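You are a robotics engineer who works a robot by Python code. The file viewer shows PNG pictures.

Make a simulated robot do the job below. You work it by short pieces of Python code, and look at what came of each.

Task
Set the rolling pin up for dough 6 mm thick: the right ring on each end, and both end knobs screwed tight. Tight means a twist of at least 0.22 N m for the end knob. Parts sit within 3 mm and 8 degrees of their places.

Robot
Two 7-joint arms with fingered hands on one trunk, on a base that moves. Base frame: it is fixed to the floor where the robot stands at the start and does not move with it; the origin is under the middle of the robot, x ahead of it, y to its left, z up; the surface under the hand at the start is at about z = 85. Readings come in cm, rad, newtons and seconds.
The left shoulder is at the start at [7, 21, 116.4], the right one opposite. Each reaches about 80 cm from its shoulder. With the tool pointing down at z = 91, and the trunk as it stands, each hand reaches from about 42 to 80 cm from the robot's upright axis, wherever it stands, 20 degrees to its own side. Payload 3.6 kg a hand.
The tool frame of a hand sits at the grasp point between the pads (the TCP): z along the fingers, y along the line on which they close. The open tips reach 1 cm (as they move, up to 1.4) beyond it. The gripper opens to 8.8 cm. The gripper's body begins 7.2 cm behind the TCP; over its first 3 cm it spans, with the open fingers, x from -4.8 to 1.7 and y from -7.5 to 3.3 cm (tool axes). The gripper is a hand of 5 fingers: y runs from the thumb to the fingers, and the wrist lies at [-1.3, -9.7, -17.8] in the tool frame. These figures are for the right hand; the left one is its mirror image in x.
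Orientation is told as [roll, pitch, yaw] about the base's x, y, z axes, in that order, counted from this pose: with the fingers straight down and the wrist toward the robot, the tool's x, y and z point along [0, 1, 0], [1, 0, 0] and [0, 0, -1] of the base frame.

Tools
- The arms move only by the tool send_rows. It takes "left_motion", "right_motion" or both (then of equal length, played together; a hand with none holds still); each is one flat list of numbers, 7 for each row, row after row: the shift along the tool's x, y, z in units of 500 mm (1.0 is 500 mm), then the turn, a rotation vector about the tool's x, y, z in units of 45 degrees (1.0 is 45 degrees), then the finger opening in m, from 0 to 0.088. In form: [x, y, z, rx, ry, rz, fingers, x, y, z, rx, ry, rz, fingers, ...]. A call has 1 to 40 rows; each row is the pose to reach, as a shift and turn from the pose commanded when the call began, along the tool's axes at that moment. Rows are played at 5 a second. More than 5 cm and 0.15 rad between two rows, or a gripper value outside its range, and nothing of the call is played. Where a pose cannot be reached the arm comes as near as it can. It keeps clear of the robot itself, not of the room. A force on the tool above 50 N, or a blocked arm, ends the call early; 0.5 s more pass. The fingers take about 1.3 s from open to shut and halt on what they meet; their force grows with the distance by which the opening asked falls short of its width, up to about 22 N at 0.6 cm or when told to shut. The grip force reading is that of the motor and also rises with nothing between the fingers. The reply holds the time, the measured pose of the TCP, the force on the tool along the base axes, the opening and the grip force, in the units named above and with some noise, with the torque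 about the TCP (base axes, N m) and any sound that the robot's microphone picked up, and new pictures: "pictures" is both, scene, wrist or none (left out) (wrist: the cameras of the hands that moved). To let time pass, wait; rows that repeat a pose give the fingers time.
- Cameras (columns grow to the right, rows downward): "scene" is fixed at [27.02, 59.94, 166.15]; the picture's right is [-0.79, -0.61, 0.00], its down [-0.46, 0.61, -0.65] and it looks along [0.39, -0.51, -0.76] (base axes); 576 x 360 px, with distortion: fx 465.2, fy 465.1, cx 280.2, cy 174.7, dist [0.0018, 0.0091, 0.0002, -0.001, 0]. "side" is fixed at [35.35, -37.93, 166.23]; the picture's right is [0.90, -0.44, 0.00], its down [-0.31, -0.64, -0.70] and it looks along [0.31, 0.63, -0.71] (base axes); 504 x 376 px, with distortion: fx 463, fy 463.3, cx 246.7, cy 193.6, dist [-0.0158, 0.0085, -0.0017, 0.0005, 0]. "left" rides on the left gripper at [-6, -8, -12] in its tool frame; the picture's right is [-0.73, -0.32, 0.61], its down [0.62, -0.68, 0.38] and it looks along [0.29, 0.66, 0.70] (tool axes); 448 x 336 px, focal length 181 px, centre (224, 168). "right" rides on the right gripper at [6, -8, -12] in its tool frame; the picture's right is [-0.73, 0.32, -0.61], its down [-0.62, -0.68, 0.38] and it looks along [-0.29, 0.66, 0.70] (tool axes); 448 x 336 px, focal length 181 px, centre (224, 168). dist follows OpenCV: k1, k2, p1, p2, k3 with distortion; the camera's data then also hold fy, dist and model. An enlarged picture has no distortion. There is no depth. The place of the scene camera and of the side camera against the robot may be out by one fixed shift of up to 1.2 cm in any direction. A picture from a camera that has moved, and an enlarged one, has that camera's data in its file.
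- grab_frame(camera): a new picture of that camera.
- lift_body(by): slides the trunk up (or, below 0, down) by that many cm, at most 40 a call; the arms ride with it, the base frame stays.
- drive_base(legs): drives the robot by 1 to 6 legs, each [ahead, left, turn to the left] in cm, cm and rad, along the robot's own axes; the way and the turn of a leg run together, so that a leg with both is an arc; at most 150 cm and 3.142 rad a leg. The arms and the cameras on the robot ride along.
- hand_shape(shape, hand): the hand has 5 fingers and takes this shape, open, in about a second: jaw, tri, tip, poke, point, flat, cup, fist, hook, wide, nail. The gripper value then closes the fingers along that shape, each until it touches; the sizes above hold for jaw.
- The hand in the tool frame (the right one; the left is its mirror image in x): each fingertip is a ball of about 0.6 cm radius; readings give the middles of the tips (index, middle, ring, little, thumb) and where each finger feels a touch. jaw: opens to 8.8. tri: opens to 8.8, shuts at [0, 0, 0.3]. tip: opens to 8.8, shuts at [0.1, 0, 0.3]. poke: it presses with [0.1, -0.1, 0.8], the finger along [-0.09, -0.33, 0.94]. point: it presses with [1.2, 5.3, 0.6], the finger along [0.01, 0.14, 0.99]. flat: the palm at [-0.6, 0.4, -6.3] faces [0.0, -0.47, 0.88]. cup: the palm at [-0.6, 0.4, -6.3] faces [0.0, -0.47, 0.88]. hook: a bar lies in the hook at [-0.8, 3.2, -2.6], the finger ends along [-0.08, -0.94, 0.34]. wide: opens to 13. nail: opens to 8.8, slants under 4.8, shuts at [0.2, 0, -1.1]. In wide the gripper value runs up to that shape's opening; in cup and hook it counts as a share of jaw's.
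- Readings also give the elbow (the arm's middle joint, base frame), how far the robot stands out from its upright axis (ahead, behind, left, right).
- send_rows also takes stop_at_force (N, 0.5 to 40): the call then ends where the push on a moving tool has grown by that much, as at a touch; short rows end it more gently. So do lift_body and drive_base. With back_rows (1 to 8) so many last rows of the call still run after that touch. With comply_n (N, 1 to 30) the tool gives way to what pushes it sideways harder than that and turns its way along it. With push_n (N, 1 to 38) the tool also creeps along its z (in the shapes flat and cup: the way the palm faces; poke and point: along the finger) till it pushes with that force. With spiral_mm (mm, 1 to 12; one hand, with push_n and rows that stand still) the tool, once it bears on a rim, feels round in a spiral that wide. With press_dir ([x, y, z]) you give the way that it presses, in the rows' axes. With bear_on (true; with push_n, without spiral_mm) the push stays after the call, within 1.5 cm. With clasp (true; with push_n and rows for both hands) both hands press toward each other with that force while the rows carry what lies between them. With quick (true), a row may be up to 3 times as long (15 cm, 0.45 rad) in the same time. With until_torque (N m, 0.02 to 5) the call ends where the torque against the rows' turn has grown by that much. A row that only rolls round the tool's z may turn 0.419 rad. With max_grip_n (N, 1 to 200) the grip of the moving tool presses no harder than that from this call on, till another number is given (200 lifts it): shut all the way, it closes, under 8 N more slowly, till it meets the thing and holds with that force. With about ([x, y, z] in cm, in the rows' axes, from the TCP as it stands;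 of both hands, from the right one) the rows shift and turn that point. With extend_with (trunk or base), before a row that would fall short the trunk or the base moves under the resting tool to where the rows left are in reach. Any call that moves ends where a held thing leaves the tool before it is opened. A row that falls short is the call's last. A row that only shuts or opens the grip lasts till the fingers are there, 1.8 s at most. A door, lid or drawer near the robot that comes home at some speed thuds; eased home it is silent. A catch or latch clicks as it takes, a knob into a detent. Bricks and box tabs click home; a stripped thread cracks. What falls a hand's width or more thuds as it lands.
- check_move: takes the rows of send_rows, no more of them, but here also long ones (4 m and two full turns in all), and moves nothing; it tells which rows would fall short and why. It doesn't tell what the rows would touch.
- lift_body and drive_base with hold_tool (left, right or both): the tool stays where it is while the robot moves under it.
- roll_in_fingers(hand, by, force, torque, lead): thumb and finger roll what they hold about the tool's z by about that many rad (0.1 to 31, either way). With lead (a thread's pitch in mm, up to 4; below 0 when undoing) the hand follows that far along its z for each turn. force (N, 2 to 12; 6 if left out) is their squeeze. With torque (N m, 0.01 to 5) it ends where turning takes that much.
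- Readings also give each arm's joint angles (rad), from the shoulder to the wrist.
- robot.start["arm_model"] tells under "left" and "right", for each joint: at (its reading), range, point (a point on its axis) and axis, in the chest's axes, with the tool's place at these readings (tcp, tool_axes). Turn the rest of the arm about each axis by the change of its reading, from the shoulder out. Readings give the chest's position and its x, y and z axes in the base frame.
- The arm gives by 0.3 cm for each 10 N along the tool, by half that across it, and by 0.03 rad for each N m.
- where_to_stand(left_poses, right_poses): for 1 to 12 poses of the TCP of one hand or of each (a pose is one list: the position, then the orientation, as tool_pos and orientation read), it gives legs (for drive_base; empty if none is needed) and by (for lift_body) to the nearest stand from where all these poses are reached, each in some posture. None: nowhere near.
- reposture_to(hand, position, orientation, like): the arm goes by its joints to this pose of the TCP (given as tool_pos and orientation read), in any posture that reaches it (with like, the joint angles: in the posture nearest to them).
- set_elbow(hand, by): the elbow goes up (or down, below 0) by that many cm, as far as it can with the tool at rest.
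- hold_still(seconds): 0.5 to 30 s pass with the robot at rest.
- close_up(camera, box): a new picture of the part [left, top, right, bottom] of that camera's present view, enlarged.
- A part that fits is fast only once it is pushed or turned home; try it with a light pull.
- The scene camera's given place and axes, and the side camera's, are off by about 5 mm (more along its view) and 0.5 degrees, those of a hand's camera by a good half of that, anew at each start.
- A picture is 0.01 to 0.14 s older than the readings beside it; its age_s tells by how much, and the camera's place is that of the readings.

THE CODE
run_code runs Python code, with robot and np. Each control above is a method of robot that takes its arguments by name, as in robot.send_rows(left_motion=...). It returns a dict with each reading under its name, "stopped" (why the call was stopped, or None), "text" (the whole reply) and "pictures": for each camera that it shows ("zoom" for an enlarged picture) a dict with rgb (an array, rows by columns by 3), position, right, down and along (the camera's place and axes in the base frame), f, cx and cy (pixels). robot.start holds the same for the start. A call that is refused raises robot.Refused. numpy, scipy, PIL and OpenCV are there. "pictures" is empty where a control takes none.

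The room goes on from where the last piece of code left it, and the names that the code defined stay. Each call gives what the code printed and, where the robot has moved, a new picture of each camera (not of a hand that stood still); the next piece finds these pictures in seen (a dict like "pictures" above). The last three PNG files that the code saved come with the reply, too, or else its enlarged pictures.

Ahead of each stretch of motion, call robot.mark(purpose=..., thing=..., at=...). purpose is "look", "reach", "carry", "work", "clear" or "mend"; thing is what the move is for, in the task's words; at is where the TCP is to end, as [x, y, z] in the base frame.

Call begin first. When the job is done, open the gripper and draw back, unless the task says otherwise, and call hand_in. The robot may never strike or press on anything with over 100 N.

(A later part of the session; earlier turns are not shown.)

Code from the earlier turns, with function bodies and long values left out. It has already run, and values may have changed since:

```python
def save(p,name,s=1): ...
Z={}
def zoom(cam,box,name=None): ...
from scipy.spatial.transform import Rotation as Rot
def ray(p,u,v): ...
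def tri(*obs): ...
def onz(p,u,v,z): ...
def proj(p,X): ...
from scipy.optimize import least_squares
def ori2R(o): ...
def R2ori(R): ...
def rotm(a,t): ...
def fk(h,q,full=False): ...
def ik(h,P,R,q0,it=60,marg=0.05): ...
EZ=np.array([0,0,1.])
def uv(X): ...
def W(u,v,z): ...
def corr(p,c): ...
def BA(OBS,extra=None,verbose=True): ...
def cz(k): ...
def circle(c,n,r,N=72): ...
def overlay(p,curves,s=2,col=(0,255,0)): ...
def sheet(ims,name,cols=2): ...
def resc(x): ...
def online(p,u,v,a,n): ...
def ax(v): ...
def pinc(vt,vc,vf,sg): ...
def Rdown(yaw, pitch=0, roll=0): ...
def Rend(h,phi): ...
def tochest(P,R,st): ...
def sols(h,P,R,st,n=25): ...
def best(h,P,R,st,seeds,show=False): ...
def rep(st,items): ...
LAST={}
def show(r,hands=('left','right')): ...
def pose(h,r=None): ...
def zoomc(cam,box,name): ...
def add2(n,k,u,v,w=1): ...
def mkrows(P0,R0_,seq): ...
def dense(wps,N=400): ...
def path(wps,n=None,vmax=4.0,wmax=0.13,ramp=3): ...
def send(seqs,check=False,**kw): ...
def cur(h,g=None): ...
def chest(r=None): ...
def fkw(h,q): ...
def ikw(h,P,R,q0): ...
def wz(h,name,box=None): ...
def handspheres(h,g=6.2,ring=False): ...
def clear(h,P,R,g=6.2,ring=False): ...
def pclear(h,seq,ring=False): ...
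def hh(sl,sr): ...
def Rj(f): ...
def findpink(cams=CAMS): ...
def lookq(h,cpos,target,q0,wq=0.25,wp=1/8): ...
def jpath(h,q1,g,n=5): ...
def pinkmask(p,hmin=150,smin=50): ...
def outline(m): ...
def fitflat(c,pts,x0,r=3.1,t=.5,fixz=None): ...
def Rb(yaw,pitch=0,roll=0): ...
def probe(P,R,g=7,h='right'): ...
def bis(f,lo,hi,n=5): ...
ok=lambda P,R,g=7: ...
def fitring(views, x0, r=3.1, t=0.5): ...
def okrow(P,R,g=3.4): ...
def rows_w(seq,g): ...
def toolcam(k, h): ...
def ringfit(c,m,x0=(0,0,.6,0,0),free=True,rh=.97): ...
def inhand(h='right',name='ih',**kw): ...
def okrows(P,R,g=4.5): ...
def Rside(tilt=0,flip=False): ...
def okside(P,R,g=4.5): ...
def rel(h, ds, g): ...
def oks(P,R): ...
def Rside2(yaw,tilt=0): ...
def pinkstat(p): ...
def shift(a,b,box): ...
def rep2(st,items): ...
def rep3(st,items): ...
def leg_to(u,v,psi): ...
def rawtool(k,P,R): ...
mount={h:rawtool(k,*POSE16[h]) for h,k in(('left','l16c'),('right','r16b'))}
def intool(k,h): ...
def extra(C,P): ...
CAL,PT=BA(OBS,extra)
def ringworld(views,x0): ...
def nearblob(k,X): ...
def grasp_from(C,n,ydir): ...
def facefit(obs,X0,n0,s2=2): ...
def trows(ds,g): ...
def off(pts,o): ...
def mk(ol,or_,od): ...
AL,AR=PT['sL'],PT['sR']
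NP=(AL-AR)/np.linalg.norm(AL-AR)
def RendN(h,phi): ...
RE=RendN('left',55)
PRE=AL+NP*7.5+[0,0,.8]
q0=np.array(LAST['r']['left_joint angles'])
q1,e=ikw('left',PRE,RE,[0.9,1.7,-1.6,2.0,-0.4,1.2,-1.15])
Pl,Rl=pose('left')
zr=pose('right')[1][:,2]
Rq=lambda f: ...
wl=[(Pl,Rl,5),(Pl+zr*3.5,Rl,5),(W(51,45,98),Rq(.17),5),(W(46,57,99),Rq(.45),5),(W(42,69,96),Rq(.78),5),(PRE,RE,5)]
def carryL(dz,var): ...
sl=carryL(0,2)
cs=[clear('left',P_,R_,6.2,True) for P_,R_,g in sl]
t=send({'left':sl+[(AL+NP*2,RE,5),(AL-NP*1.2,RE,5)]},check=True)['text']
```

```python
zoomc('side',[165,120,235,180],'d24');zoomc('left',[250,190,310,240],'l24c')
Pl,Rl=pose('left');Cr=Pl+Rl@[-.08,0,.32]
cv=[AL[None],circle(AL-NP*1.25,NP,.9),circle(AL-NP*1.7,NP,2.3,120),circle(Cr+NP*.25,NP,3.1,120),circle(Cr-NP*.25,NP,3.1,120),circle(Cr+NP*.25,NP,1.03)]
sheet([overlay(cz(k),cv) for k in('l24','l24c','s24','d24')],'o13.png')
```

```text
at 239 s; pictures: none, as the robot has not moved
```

View /workdir/runs/start0/o13.png

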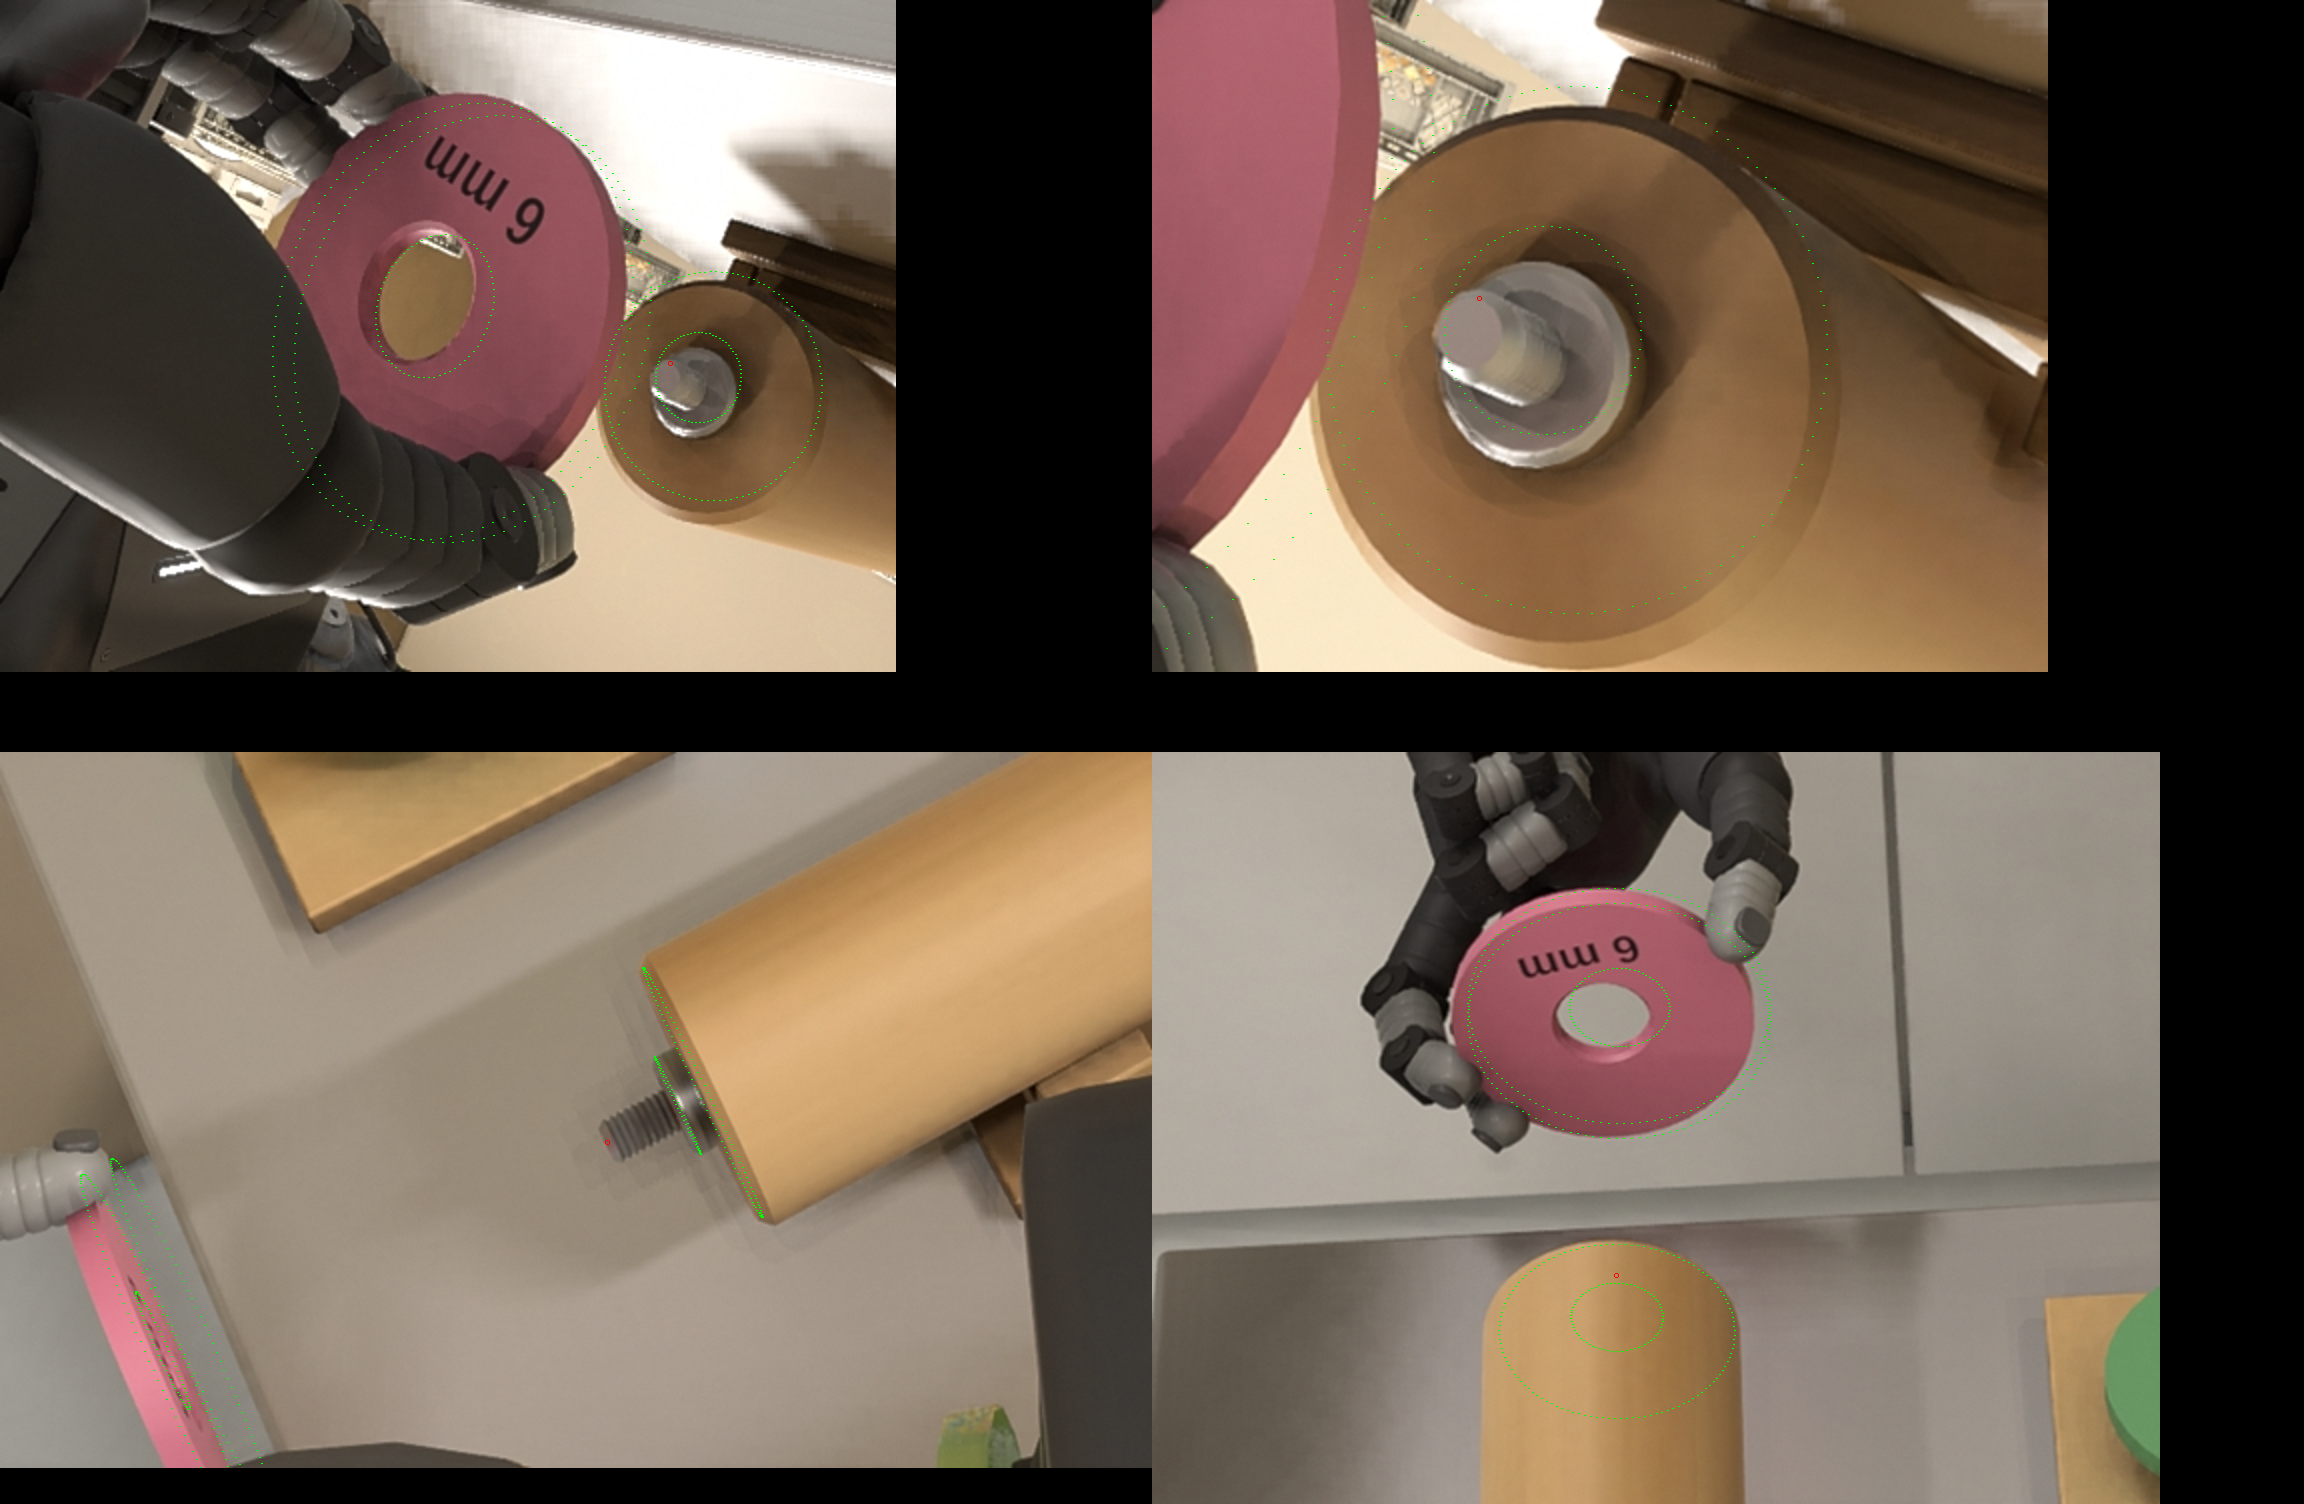

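```python
for k in('l24','l24b','l24c'): m=rawtool(k,Pl,Rl);print(k,m['position'],m['along'],m['right'])
print('mount',mount['left']['position'],mount['left']['along'],mount['left']['right'])
def tcp_from_cam(k,h):
    c=Z[k];m=mount[h];Rc=np.stack([c['right'],c['down'],c['along']],1);Rm=np.stack([m['right'],m['down'],m['along']],1)
    R=Rc@np.linalg.inv(Rm);U,_,Vt=np.linalg.svd(R);R=U@Vt;return np.array(c['position'])-R@m['position'],R
for k in('l24','l24c'):
    P_,R_=tcp_from_cam(k,'left');print(uv(P_),np.degrees(Rot.from_matrix(RE.T@R_).as_rotvec()))
print(uv(Pl),np.degrees(Rot.from_matrix(RE.T@Rl).as_rotvec()),uv(PRE))
```

```text
l24 [ -5.977  -7.804 -11.954] [0.29  0.657 0.696] [-0.727 -0.322  0.607]
l24b [ -5.977  -7.804 -11.954] [0.29  0.657 0.696] [-0.727 -0.322  0.607]
l24c [ -5.977  -7.804 -11.954] [0.29  0.657 0.696] [-0.727 -0.322  0.607]
mount [ -5.998  -7.964 -11.896] [0.29  0.655 0.697] [-0.727 -0.322  0.606]
[41.048 72.55  89.798] [-0.076  0.073  0.071]
[41.048 72.55  89.798] [-0.076  0.073  0.071]
[41.209 72.477 89.9  ] [0.038 0.09  0.008] [41.139 72.412 89.889]
at 239 s; pictures: none, as the robot has not moved
```

```python
def fitcircles(obs,X0,n0,free=True):
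    # obs: (cam, radius, offset along n, points at 2x)
    a=np.cross(n0,[.3,.5,.8]);a/=np.linalg.norm(a);b=np.cross(n0,a)
    def nn(x): n=n0+a*x[3]+b*x[4];return n/np.linalg.norm(n)
    def f(x):
        n=nn(x);o=[]
        for c,rr,k,pts in obs:
            C=x[:3]+n*k;cv=proj(c,circle(C,n,rr,360));sc=np.linalg.norm(C-c['position'])/c['f']
            for u,v in pts:
                q=np.array([u/2-.25,v/2-.25]);i=np.argmin(np.linalg.norm(cv[:-1]-q,axis=1));t=cv[i+1]-cv[i-1 if i else -2];t/=np.linalg.norm(t)
                o.append((t[0]*(q-cv[i])[1]-t[1]*(q-cv[i])[0])*sc)
        return np.r_[o,x[3:]*(0.05 if free else 50)]
    s=least_squares(f,np.r_[X0,0,0],loss='soft_l1',f_scale=.05,diff_step=None,x_scale=[.1,.1,.1,.02,.02]);return s.x[:3],nn(s.x),round(float(np.sqrt(np.mean(s.fun**2))),3)
L,LC,Sc,Dd=cz('l24'),cz('l24c'),cz('s24'),cz('d24')
ringL=[(L,3.1,.25,[(455,93),(385,113),(325,170),(278,245),(560,140),(605,220),(607,300),(575,395),(515,465)]),(L,1.03,.25,[(432,220),(359,300),(405,365),(475,275),(380,243)])]
ringD=[(Dd,3.1,-.25,[(450,153),(360,178),(303,255),(601,270),(575,325),(520,370),(450,385),(385,372)]),(Dd,1.03,-.25,[(450,229),(400,268),(452,311),(502,268)]),(Dd,3.1,.25,[(450,136),(370,155),(520,150)])]
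ringS=[(Sc,3.1,.25,[(68,472),(110,580),(170,710)])]
pinL=[(LC,2.3,-1.7,[(400,120),(540,165),(640,290),(657,400),(600,560),(430,641),(270,585),(178,440),(260,180)]),(LC,.88,-1.25,[(385,262),(478,355),(390,467),(292,385)]),(LC,.32,0,[(317,290),(352,330),(318,368),(282,330)])]
pinD=[(Dd,2.5,-1.9,[(460,489),(380,505),(540,505),(333,565),(586,565)])]
pinS=[(Sc,2.3,-1.7,[(641,218),(690,335),(762,466)]),(Sc,2.5,-1.9,[(648,204),(776,472)]),(Sc,.4,-.1,[(603,368),(621,409)])]
for nm,ro,po in(('left only',ringL,pinL),('left+side',ringL+ringD,pinL+pinD),('all',ringL+ringD+ringS,pinL+pinD+pinS)):
    Cr_,nr,e1=fitcircles(ro,Cr,NP.copy());Tp,np_,e2=fitcircles(po,AL,NP.copy(),False)
    d=Tp-Cr_;print(nm,'ring',uv(Cr_),uv(nr),e1,'tip',uv(Tp),e2,'delta',uv(d-NP*(d@NP)),round(d@NP,2))
```

```text
left only ring [40.817 72.148 89.746] [ 0.008  1.    -0.009] 0.035 tip [40.89  64.43  89.373] 0.028 delta [ 0.124 -0.001 -0.374] -7.72
left+side ring [40.926 72.281 89.774] [-0.013  1.     0.017] 0.043 tip [41.018 64.706 89.379] 0.036 delta [ 0.141 -0.001 -0.396] -7.57
all ring [40.957 72.357 89.742] [-0.011  1.    -0.017] 0.072 tip [41.072 64.906 89.352] 0.068 delta [ 0.163 -0.001 -0.391] -7.45
at 239 s; pictures: none, as the robot has not moved
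```

```python
lat=W(0.14,0,-0.385)
ds=[lat*min(1,f*2)-NP*7.75*f for f in(.08,.25,.48,.7,.87,.97,1,1)]
r=robot.send_rows(left_motion=rel('left',ds,5.0));show(r,['left'])
zoomc('left',[183,150,283,265],'l25');zoomc('scene',[150,280,215,335],'s25');zoomc('side',[170,135,225,180],'d25')
sheet([overlay(cz(k),[]) for k in('l25','s25','d25')],'o14.png')
```

```text
t 240.8 stopped None base [25.71, 47.86, -0.738] chest z 114.3
left uvz [41.25 64.64 89.43] F [-0.2 -1.1  0.7] Tq [-0.01 -0.01  0.02] open 5.61 grip 4.7 q [1.417, 1.655, -2.093, 2.101, -0.492, 1.082, -0.991] elbow [ 32. 100. 113.]
   left_touch [[-0.44, 3.16, 0.28], [0.64, 2.98, 0.39], None, None, [0.18, -3.02, 0.29]]
   left joints allow a turn about the tool's z of [1.571, -0.698]
at 241 s; pictures: scene, left, side
```

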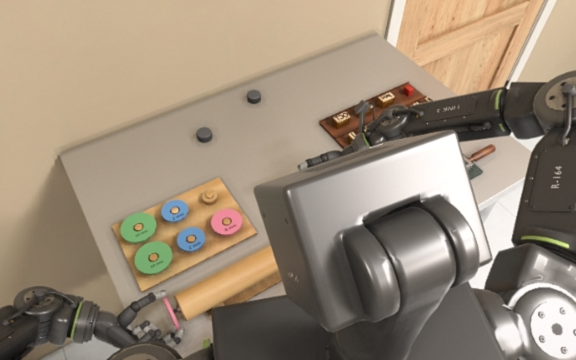

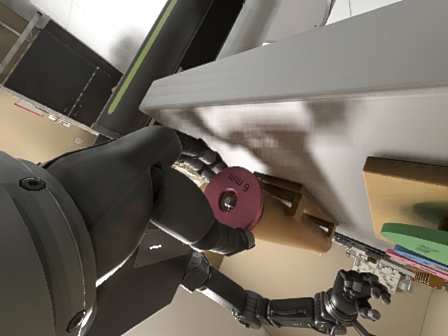

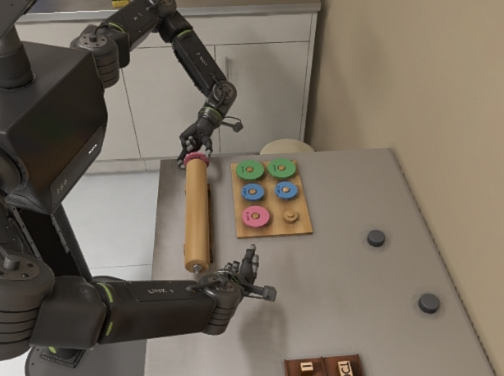

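View /workdir/runs/start0/o14.png

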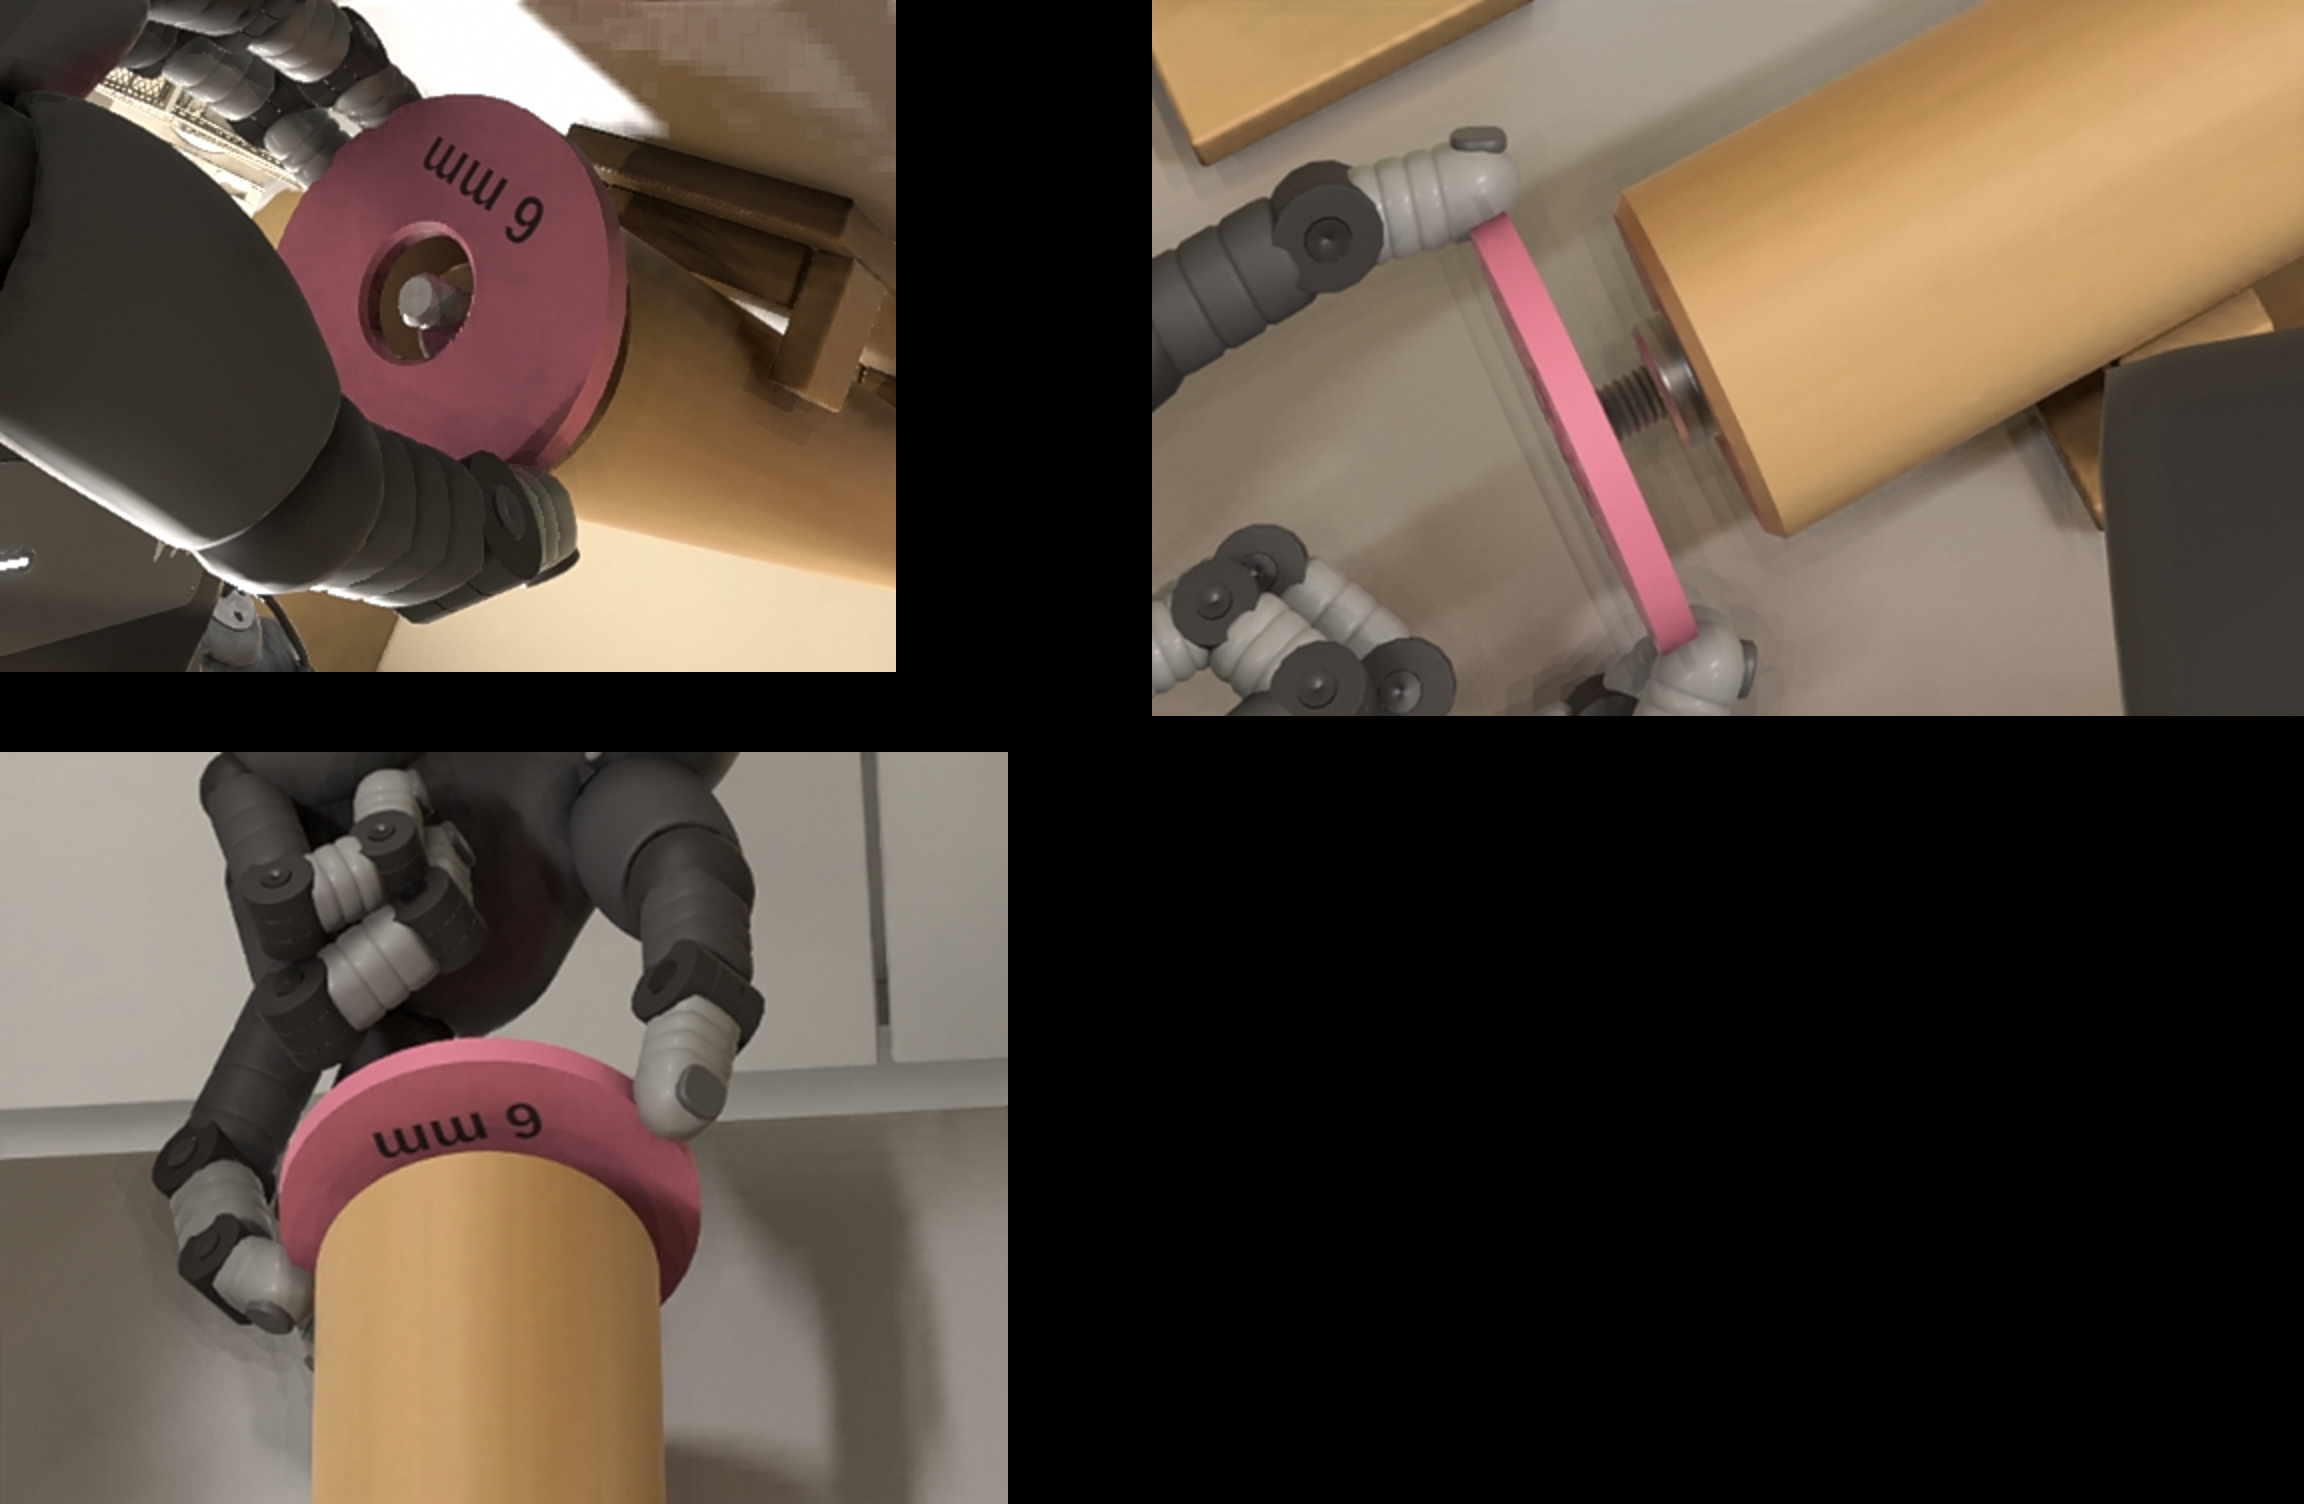

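```python
L,Sc,Dd=cz('l25'),cz('s25'),cz('d25')
ringL=[(L,3.1,.25,[(455,94),(385,113),(325,170),(278,245),(560,140),(605,220),(607,300),(575,395),(515,465)]),(L,1.03,.25,[(432,221),(359,302),(405,365),(476,275),(380,243)])]
ringD=[(Dd,3.1,-.25,[(490,307),(380,335),(310,390),(281,450),(600,330),(700,450),(690,510),(665,550)]),(Dd,3.1,.25,[(490,286),(380,310),(590,307)])]
ringS=[(Sc,3.1,-.25,[(353,213),(445,395),(545,632)]),(Sc,3.1,.25,[(318,231),(508,650)])]
pinL=[(L,.32,0,[(416,279),(434,297),(416,319),(399,301)])]
pinD=[(Dd,2.5,-1.9,[(490,399),(400,420),(580,420),(320,500),(657,500)])]
pinS=[(Sc,2.3,-1.7,[(462,213),(615,532)]),(Sc,2.5,-1.9,[(469,193),(560,358),(636,536)]),(Sc,.9,-1.35,[(487,322),(545,443)])]
Cr_,nr,e1=fitcircles(ringL+ringD+ringS,AL,NP.copy());Tp,np_,e2=fitcircles(pinL+pinD+pinS,AL,NP.copy(),False)
d=Tp-Cr_;print('ring',uv(Cr_),uv(nr),e1,'tip',uv(Tp),e2,'delta',uv(d-NP*(d@NP)),round(d@NP,2))
for nm,ro,po in(('S+D',ringD+ringS,pinD+pinS),('L+S',ringL+ringS,pinL+pinS),('L+D',ringL+ringD,pinL+pinD)):
    a,nr,e1=fitcircles(ro,AL,NP.copy(),False);b,np_,e2=fitcircles(po,AL,NP.copy(),False);d=b-a;print(nm,e1,e2,uv(d))
```

```text
ring [41.106 64.598 89.261] [-0.008  0.999  0.037] 0.086 tip [41.033 64.95  89.174] 0.092 delta [-0.074  0.    -0.086] 0.35
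S+D 0.031 0.021 [-0.006  0.162  0.142]
L+S 0.076 0.099 [-0.187  0.206 -0.072]
L+D 0.039 0.015 [0.01  0.159 0.122]
at 241 s; pictures: none, as the robot has not moved
```

```python
robot.mark(purpose='work',thing='6 mm ring',at=list(map(float,np.round(pose('left')[0]-NP*1.3,1))))
ds=[W(0,0,.11)-NP*s for s in(.2,.45,.65,.8,.92,1.04,1.15,1.25,1.33,1.4,1.46,1.5)]
r=robot.send_rows(left_motion=rel('left',ds,5.0),stop_at_force=2.2);show(r,['left'])
zoomc('left',[183,150,283,265],'l26');zoomc('scene',[150,280,215,335],'s26');zoomc('side',[170,135,225,180],'d26')
sheet([overlay(cz(k),[]) for k in('l26','s26')],'o15.png')
```

```text
t 243.4 stopped None base [25.71, 47.86, -0.738] chest z 114.3
left uvz [41.24 63.38 89.67] F [-0.4  2.2 -0.4] Tq [-0.02  0.   -0.03] open 5.59 grip 4.7 q [1.412, 1.623, -2.086, 2.122, -0.487, 1.035, -0.974] elbow [ 33.  99. 113.]
   left_touch [[-0.5, 3.06, 0.25], [0.71, 2.93, 0.3], None, None, [0.11, -2.92, 0.31]]
   left joints allow a turn about the tool's z of [1.571, -0.698]
at 243 s; pictures: scene, left, side
```

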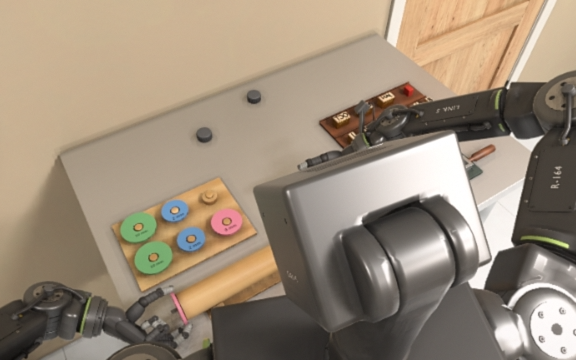

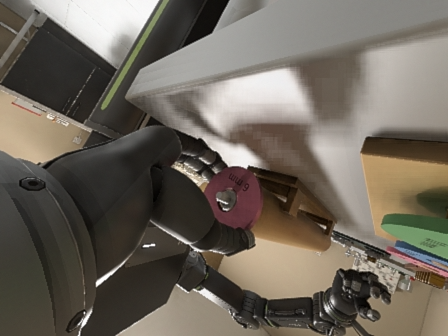

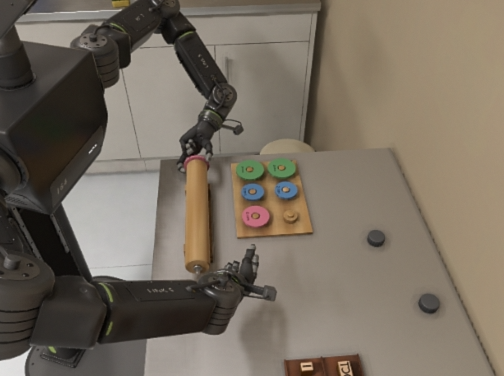

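View /workdir/runs/start0/o15.png

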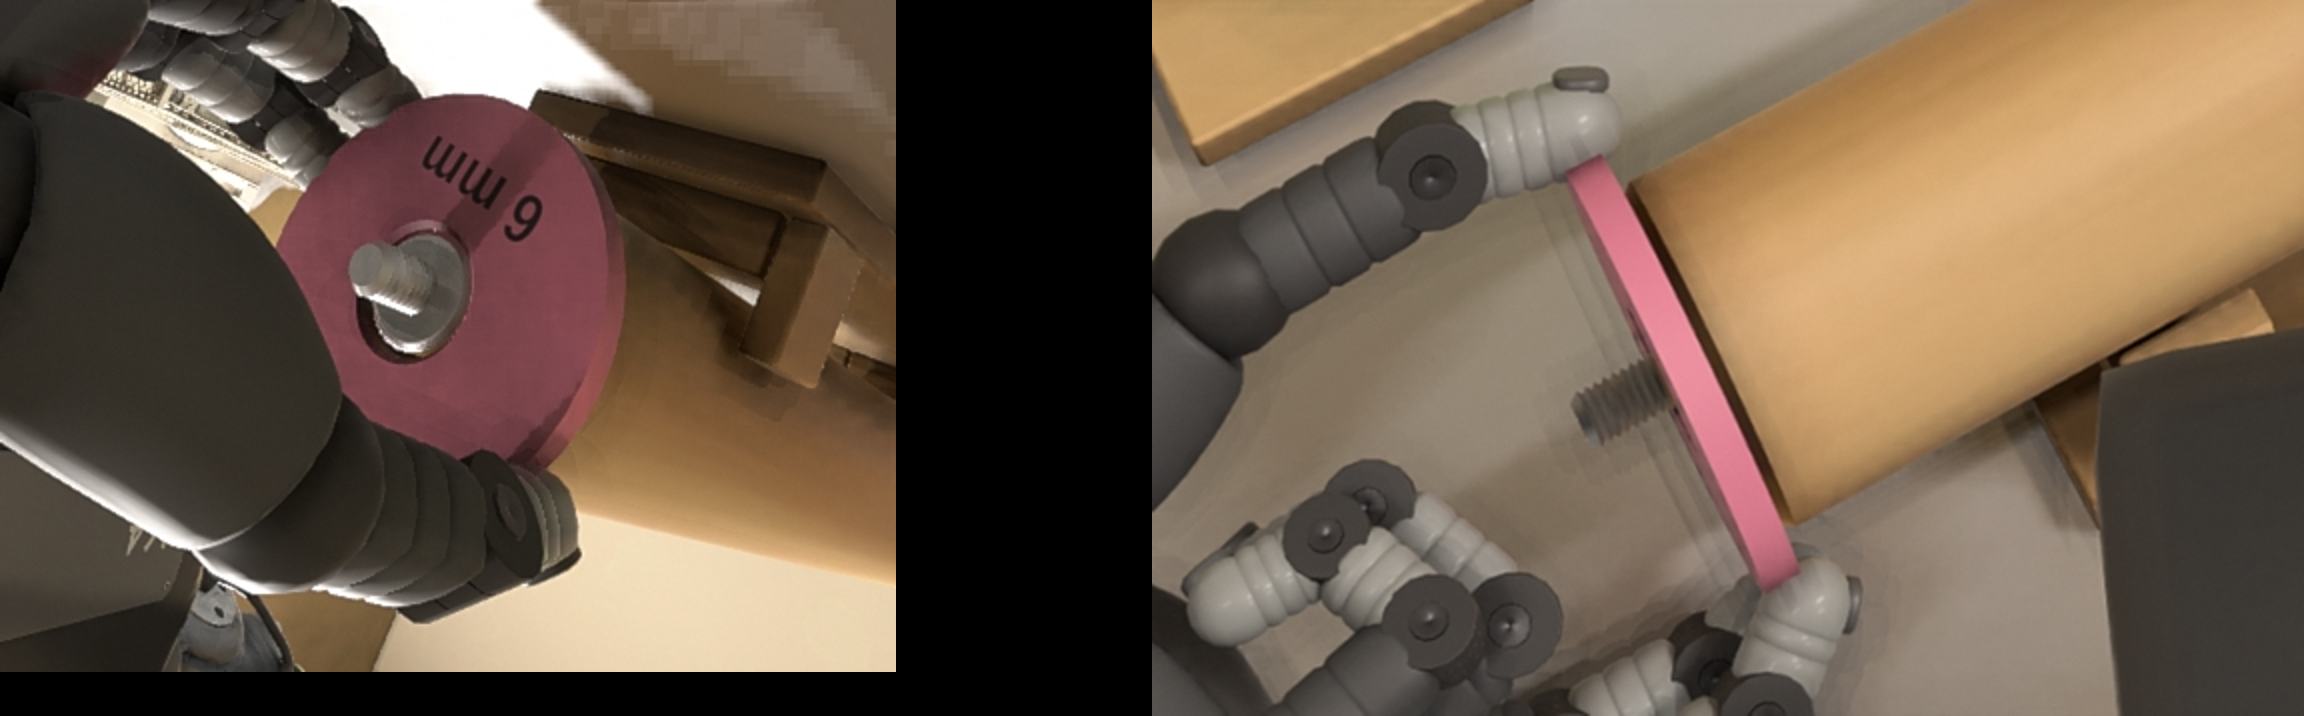

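```python
K1=PT['k1'].copy();print(uv(K1))
Pl,Rl=pose('left');RK=Rdown(-28)
q0=np.array(LAST['r']['left_joint angles']);q1,e=ikw('left',K1+[0,0,3.5],RK,[1.6,0.4,-1.9,0.8,-1.8,0.76,-2.4]);print(q1,e)
for f in np.linspace(0,1,7):
    P_,R_=fkw('left',q0+(q1-q0)*f);print(uv(P_),'z',uv(R_[:,2]),'y',uv(R_[:,1]))
Rq=lambda f:fkw('left',q0+(q1-q0)*f)[1]
wl=[(Pl,Rl,7.1),(Pl+NP*3.5+[0,0,.2],Rl,7.1),(W(45,68.5,95),Rq(.15),6.5),(W(56,62,97),Rq(.45),5.5),(W(71,50,95),Rq(.78),4.8),(K1+[0,0,3.3],RK,4.7)]
sl=path(wl,wmax=.14);print(len(sl));pclear('left',sl);hh(sl,[cur('right')]*len(sl))
print(send({'left':sl+[(K1+[0,0,-.4],RK,4.7)]},check=True)['text'])
```

```text
[80.298 40.046 86.194]
[ 1.549  0.265 -1.844  0.755 -1.683  0.774 -2.635] 0.00019822787840237524
[41.    63.349 89.649] z [-0.005 -1.     0.002] y [-0.818  0.003 -0.575]
[47.947 62.484 85.162] z [-0.23  -0.969 -0.086] y [-0.448  0.184 -0.875]
[55.49  60.276 82.416] z [-0.432 -0.864 -0.26 ] y [ 0.038  0.27  -0.962]
[63.09  56.688 81.517] z [-0.536 -0.682 -0.499] y [ 0.502  0.218 -0.837]
[70.156 51.879 82.506] z [-0.492 -0.45  -0.745] y [ 0.823  0.04  -0.567]
[76.078 46.179 85.311] z [-0.298 -0.211 -0.931] y [ 0.944 -0.209 -0.255]
[80.3   40.047 89.693] z [ 0. -0. -1.] y [ 0.883 -0.469  0.   ]
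26
left table [0.7 0.8 2.3 3.8 4.9 5.5 5.9 6.4 7.  7.5 7.9 8.1 8.3 8.4 8.4 8.4 8.3 8.2 8.1 8.  7.6 6.8 5.8 4.7 4.  3.6]
left board [ 5.8  6.2  7.2  7.9  7.2  6.4  5.5  4.8  4.7  5.1  5.5  5.7  5.9  5.9  5.9  5.9  5.9  6.2  7.1  7.9  7.5  7.4  7.8  8.9  9.8 10.3]
left pin [ 0.9  2.7  3.6  4.2  4.6  5.2  5.7  6.1  6.7  7.8  9.4 11.5 13.8 15.5 16.7 18.1 19.5 21.1 22.7 24.4 26.1 27.9 27.4 26.7 26.3 26.1]
left stamps [49.4 51.7 52.7 53.1 53.5 53.8 53.7 53.3 52.4 51.2 49.8 48.4 47.1 45.8 44.2 42.5 40.7 38.8 36.9 35.  33.1 31.2 29.3 27.8 26.5 25.7]
hand-hand [31.8 34.  34.5 34.7 35.  35.1 35.  34.4 33.4 32.1 30.6 29.2 28.1 27.  26.1 25.2 24.5 23.9 23.6 23.5 23.  21.  19.2 17.6 16.9 16.6]
every row is in reach
left fingertips at the last pose, as now bent (base frame): [[90.9, 5.1, 85.3], [92.1, 6.1, 85.2], [90.6, 9.8, 91.0], [91.3, 10.5, 91.4], [87.0, 10.7, 85.3]]
at 243 s; pictures: scene, side
```

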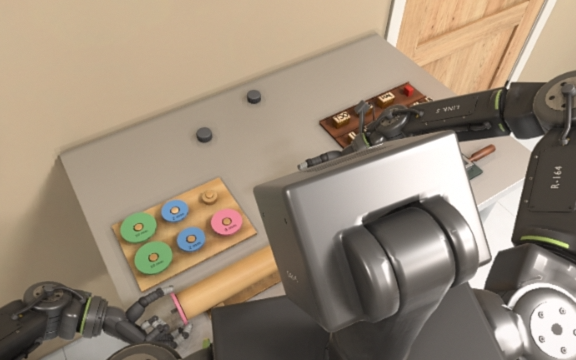

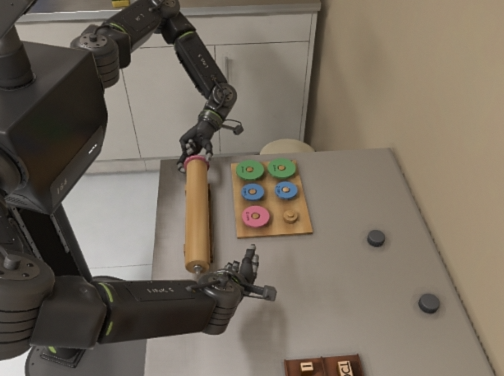

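```python
robot.mark(purpose='clear',thing='6 mm ring',at=list(map(float,np.round(Pl+NP*3.5,1))))
r=robot.send_rows(left_motion=trows([[0,0,0]],7.1));show(r,['left'])
robot.mark(purpose='reach',thing='end knob',at=list(map(float,np.round(K1+[0,0,-.4],1))))
r=send({'left':sl});print(r['left_fingertips'])
zoomc('left',[195,150,295,250],'l27');zoomc('scene',[150,280,215,335],'s27');zoomc('side',[345,205,405,260],'d27')
Pl,Rl=pose('left');tl=np.array(r['left_fingertips'])
sheet([overlay(cz(k),[circle(K1-[0,0,.1],EZ,1.78),circle(K1-[0,0,1.5],EZ,1.8)]+[circle(Pl+Rl@t,Pl+Rl@t-cz(k)['position'],rr,40) for t,rr in zip(tl[[0,1,4]],(.6,.6,.7))]) for k in('l27','s27','d27')],'o16.png')
```

```text
t 245.1 stopped None base [25.71, 47.85, -0.738] chest z 114.3
left uvz [41.25 63.16 89.51] F [ 0.  -0.1 -0.7] Tq [ 0.04 -0.    0.01] open 7.11 grip 0.0 q [1.412, 1.621, -2.086, 2.124, -0.487, 1.033, -0.972] elbow [ 33.  99. 113.]
   left_mean force [0.24, 0.59, 0.05]
   right_mean force [-0.06, 0.26, 0.05]
   left joints allow a turn about the tool's z of [1.571, -0.698]
t 251.6 stopped None base [25.71, 47.86, -0.738] chest z 113.93
left uvz [80.31 40.02 89.43] F [-0.7 -0.8  0.3] Tq [ 0.01 -0.06  0.  ] open 4.78 grip 0.0 q [1.536, 0.291, -1.78, 0.801, -1.763, 0.808, -2.604] elbow [ 51.  66. 112.]
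   left joints allow a turn about the tool's z of [0.175, -0.698]
[[-0.63, 3.04, 0.42], [0.7, 3.0, 0.31], [2.11, -0.58, -4.65], [3.09, -0.62, -5.07], [0.05, -2.97, 0.3]]
at 252 s; pictures: scene, right, left, side
```

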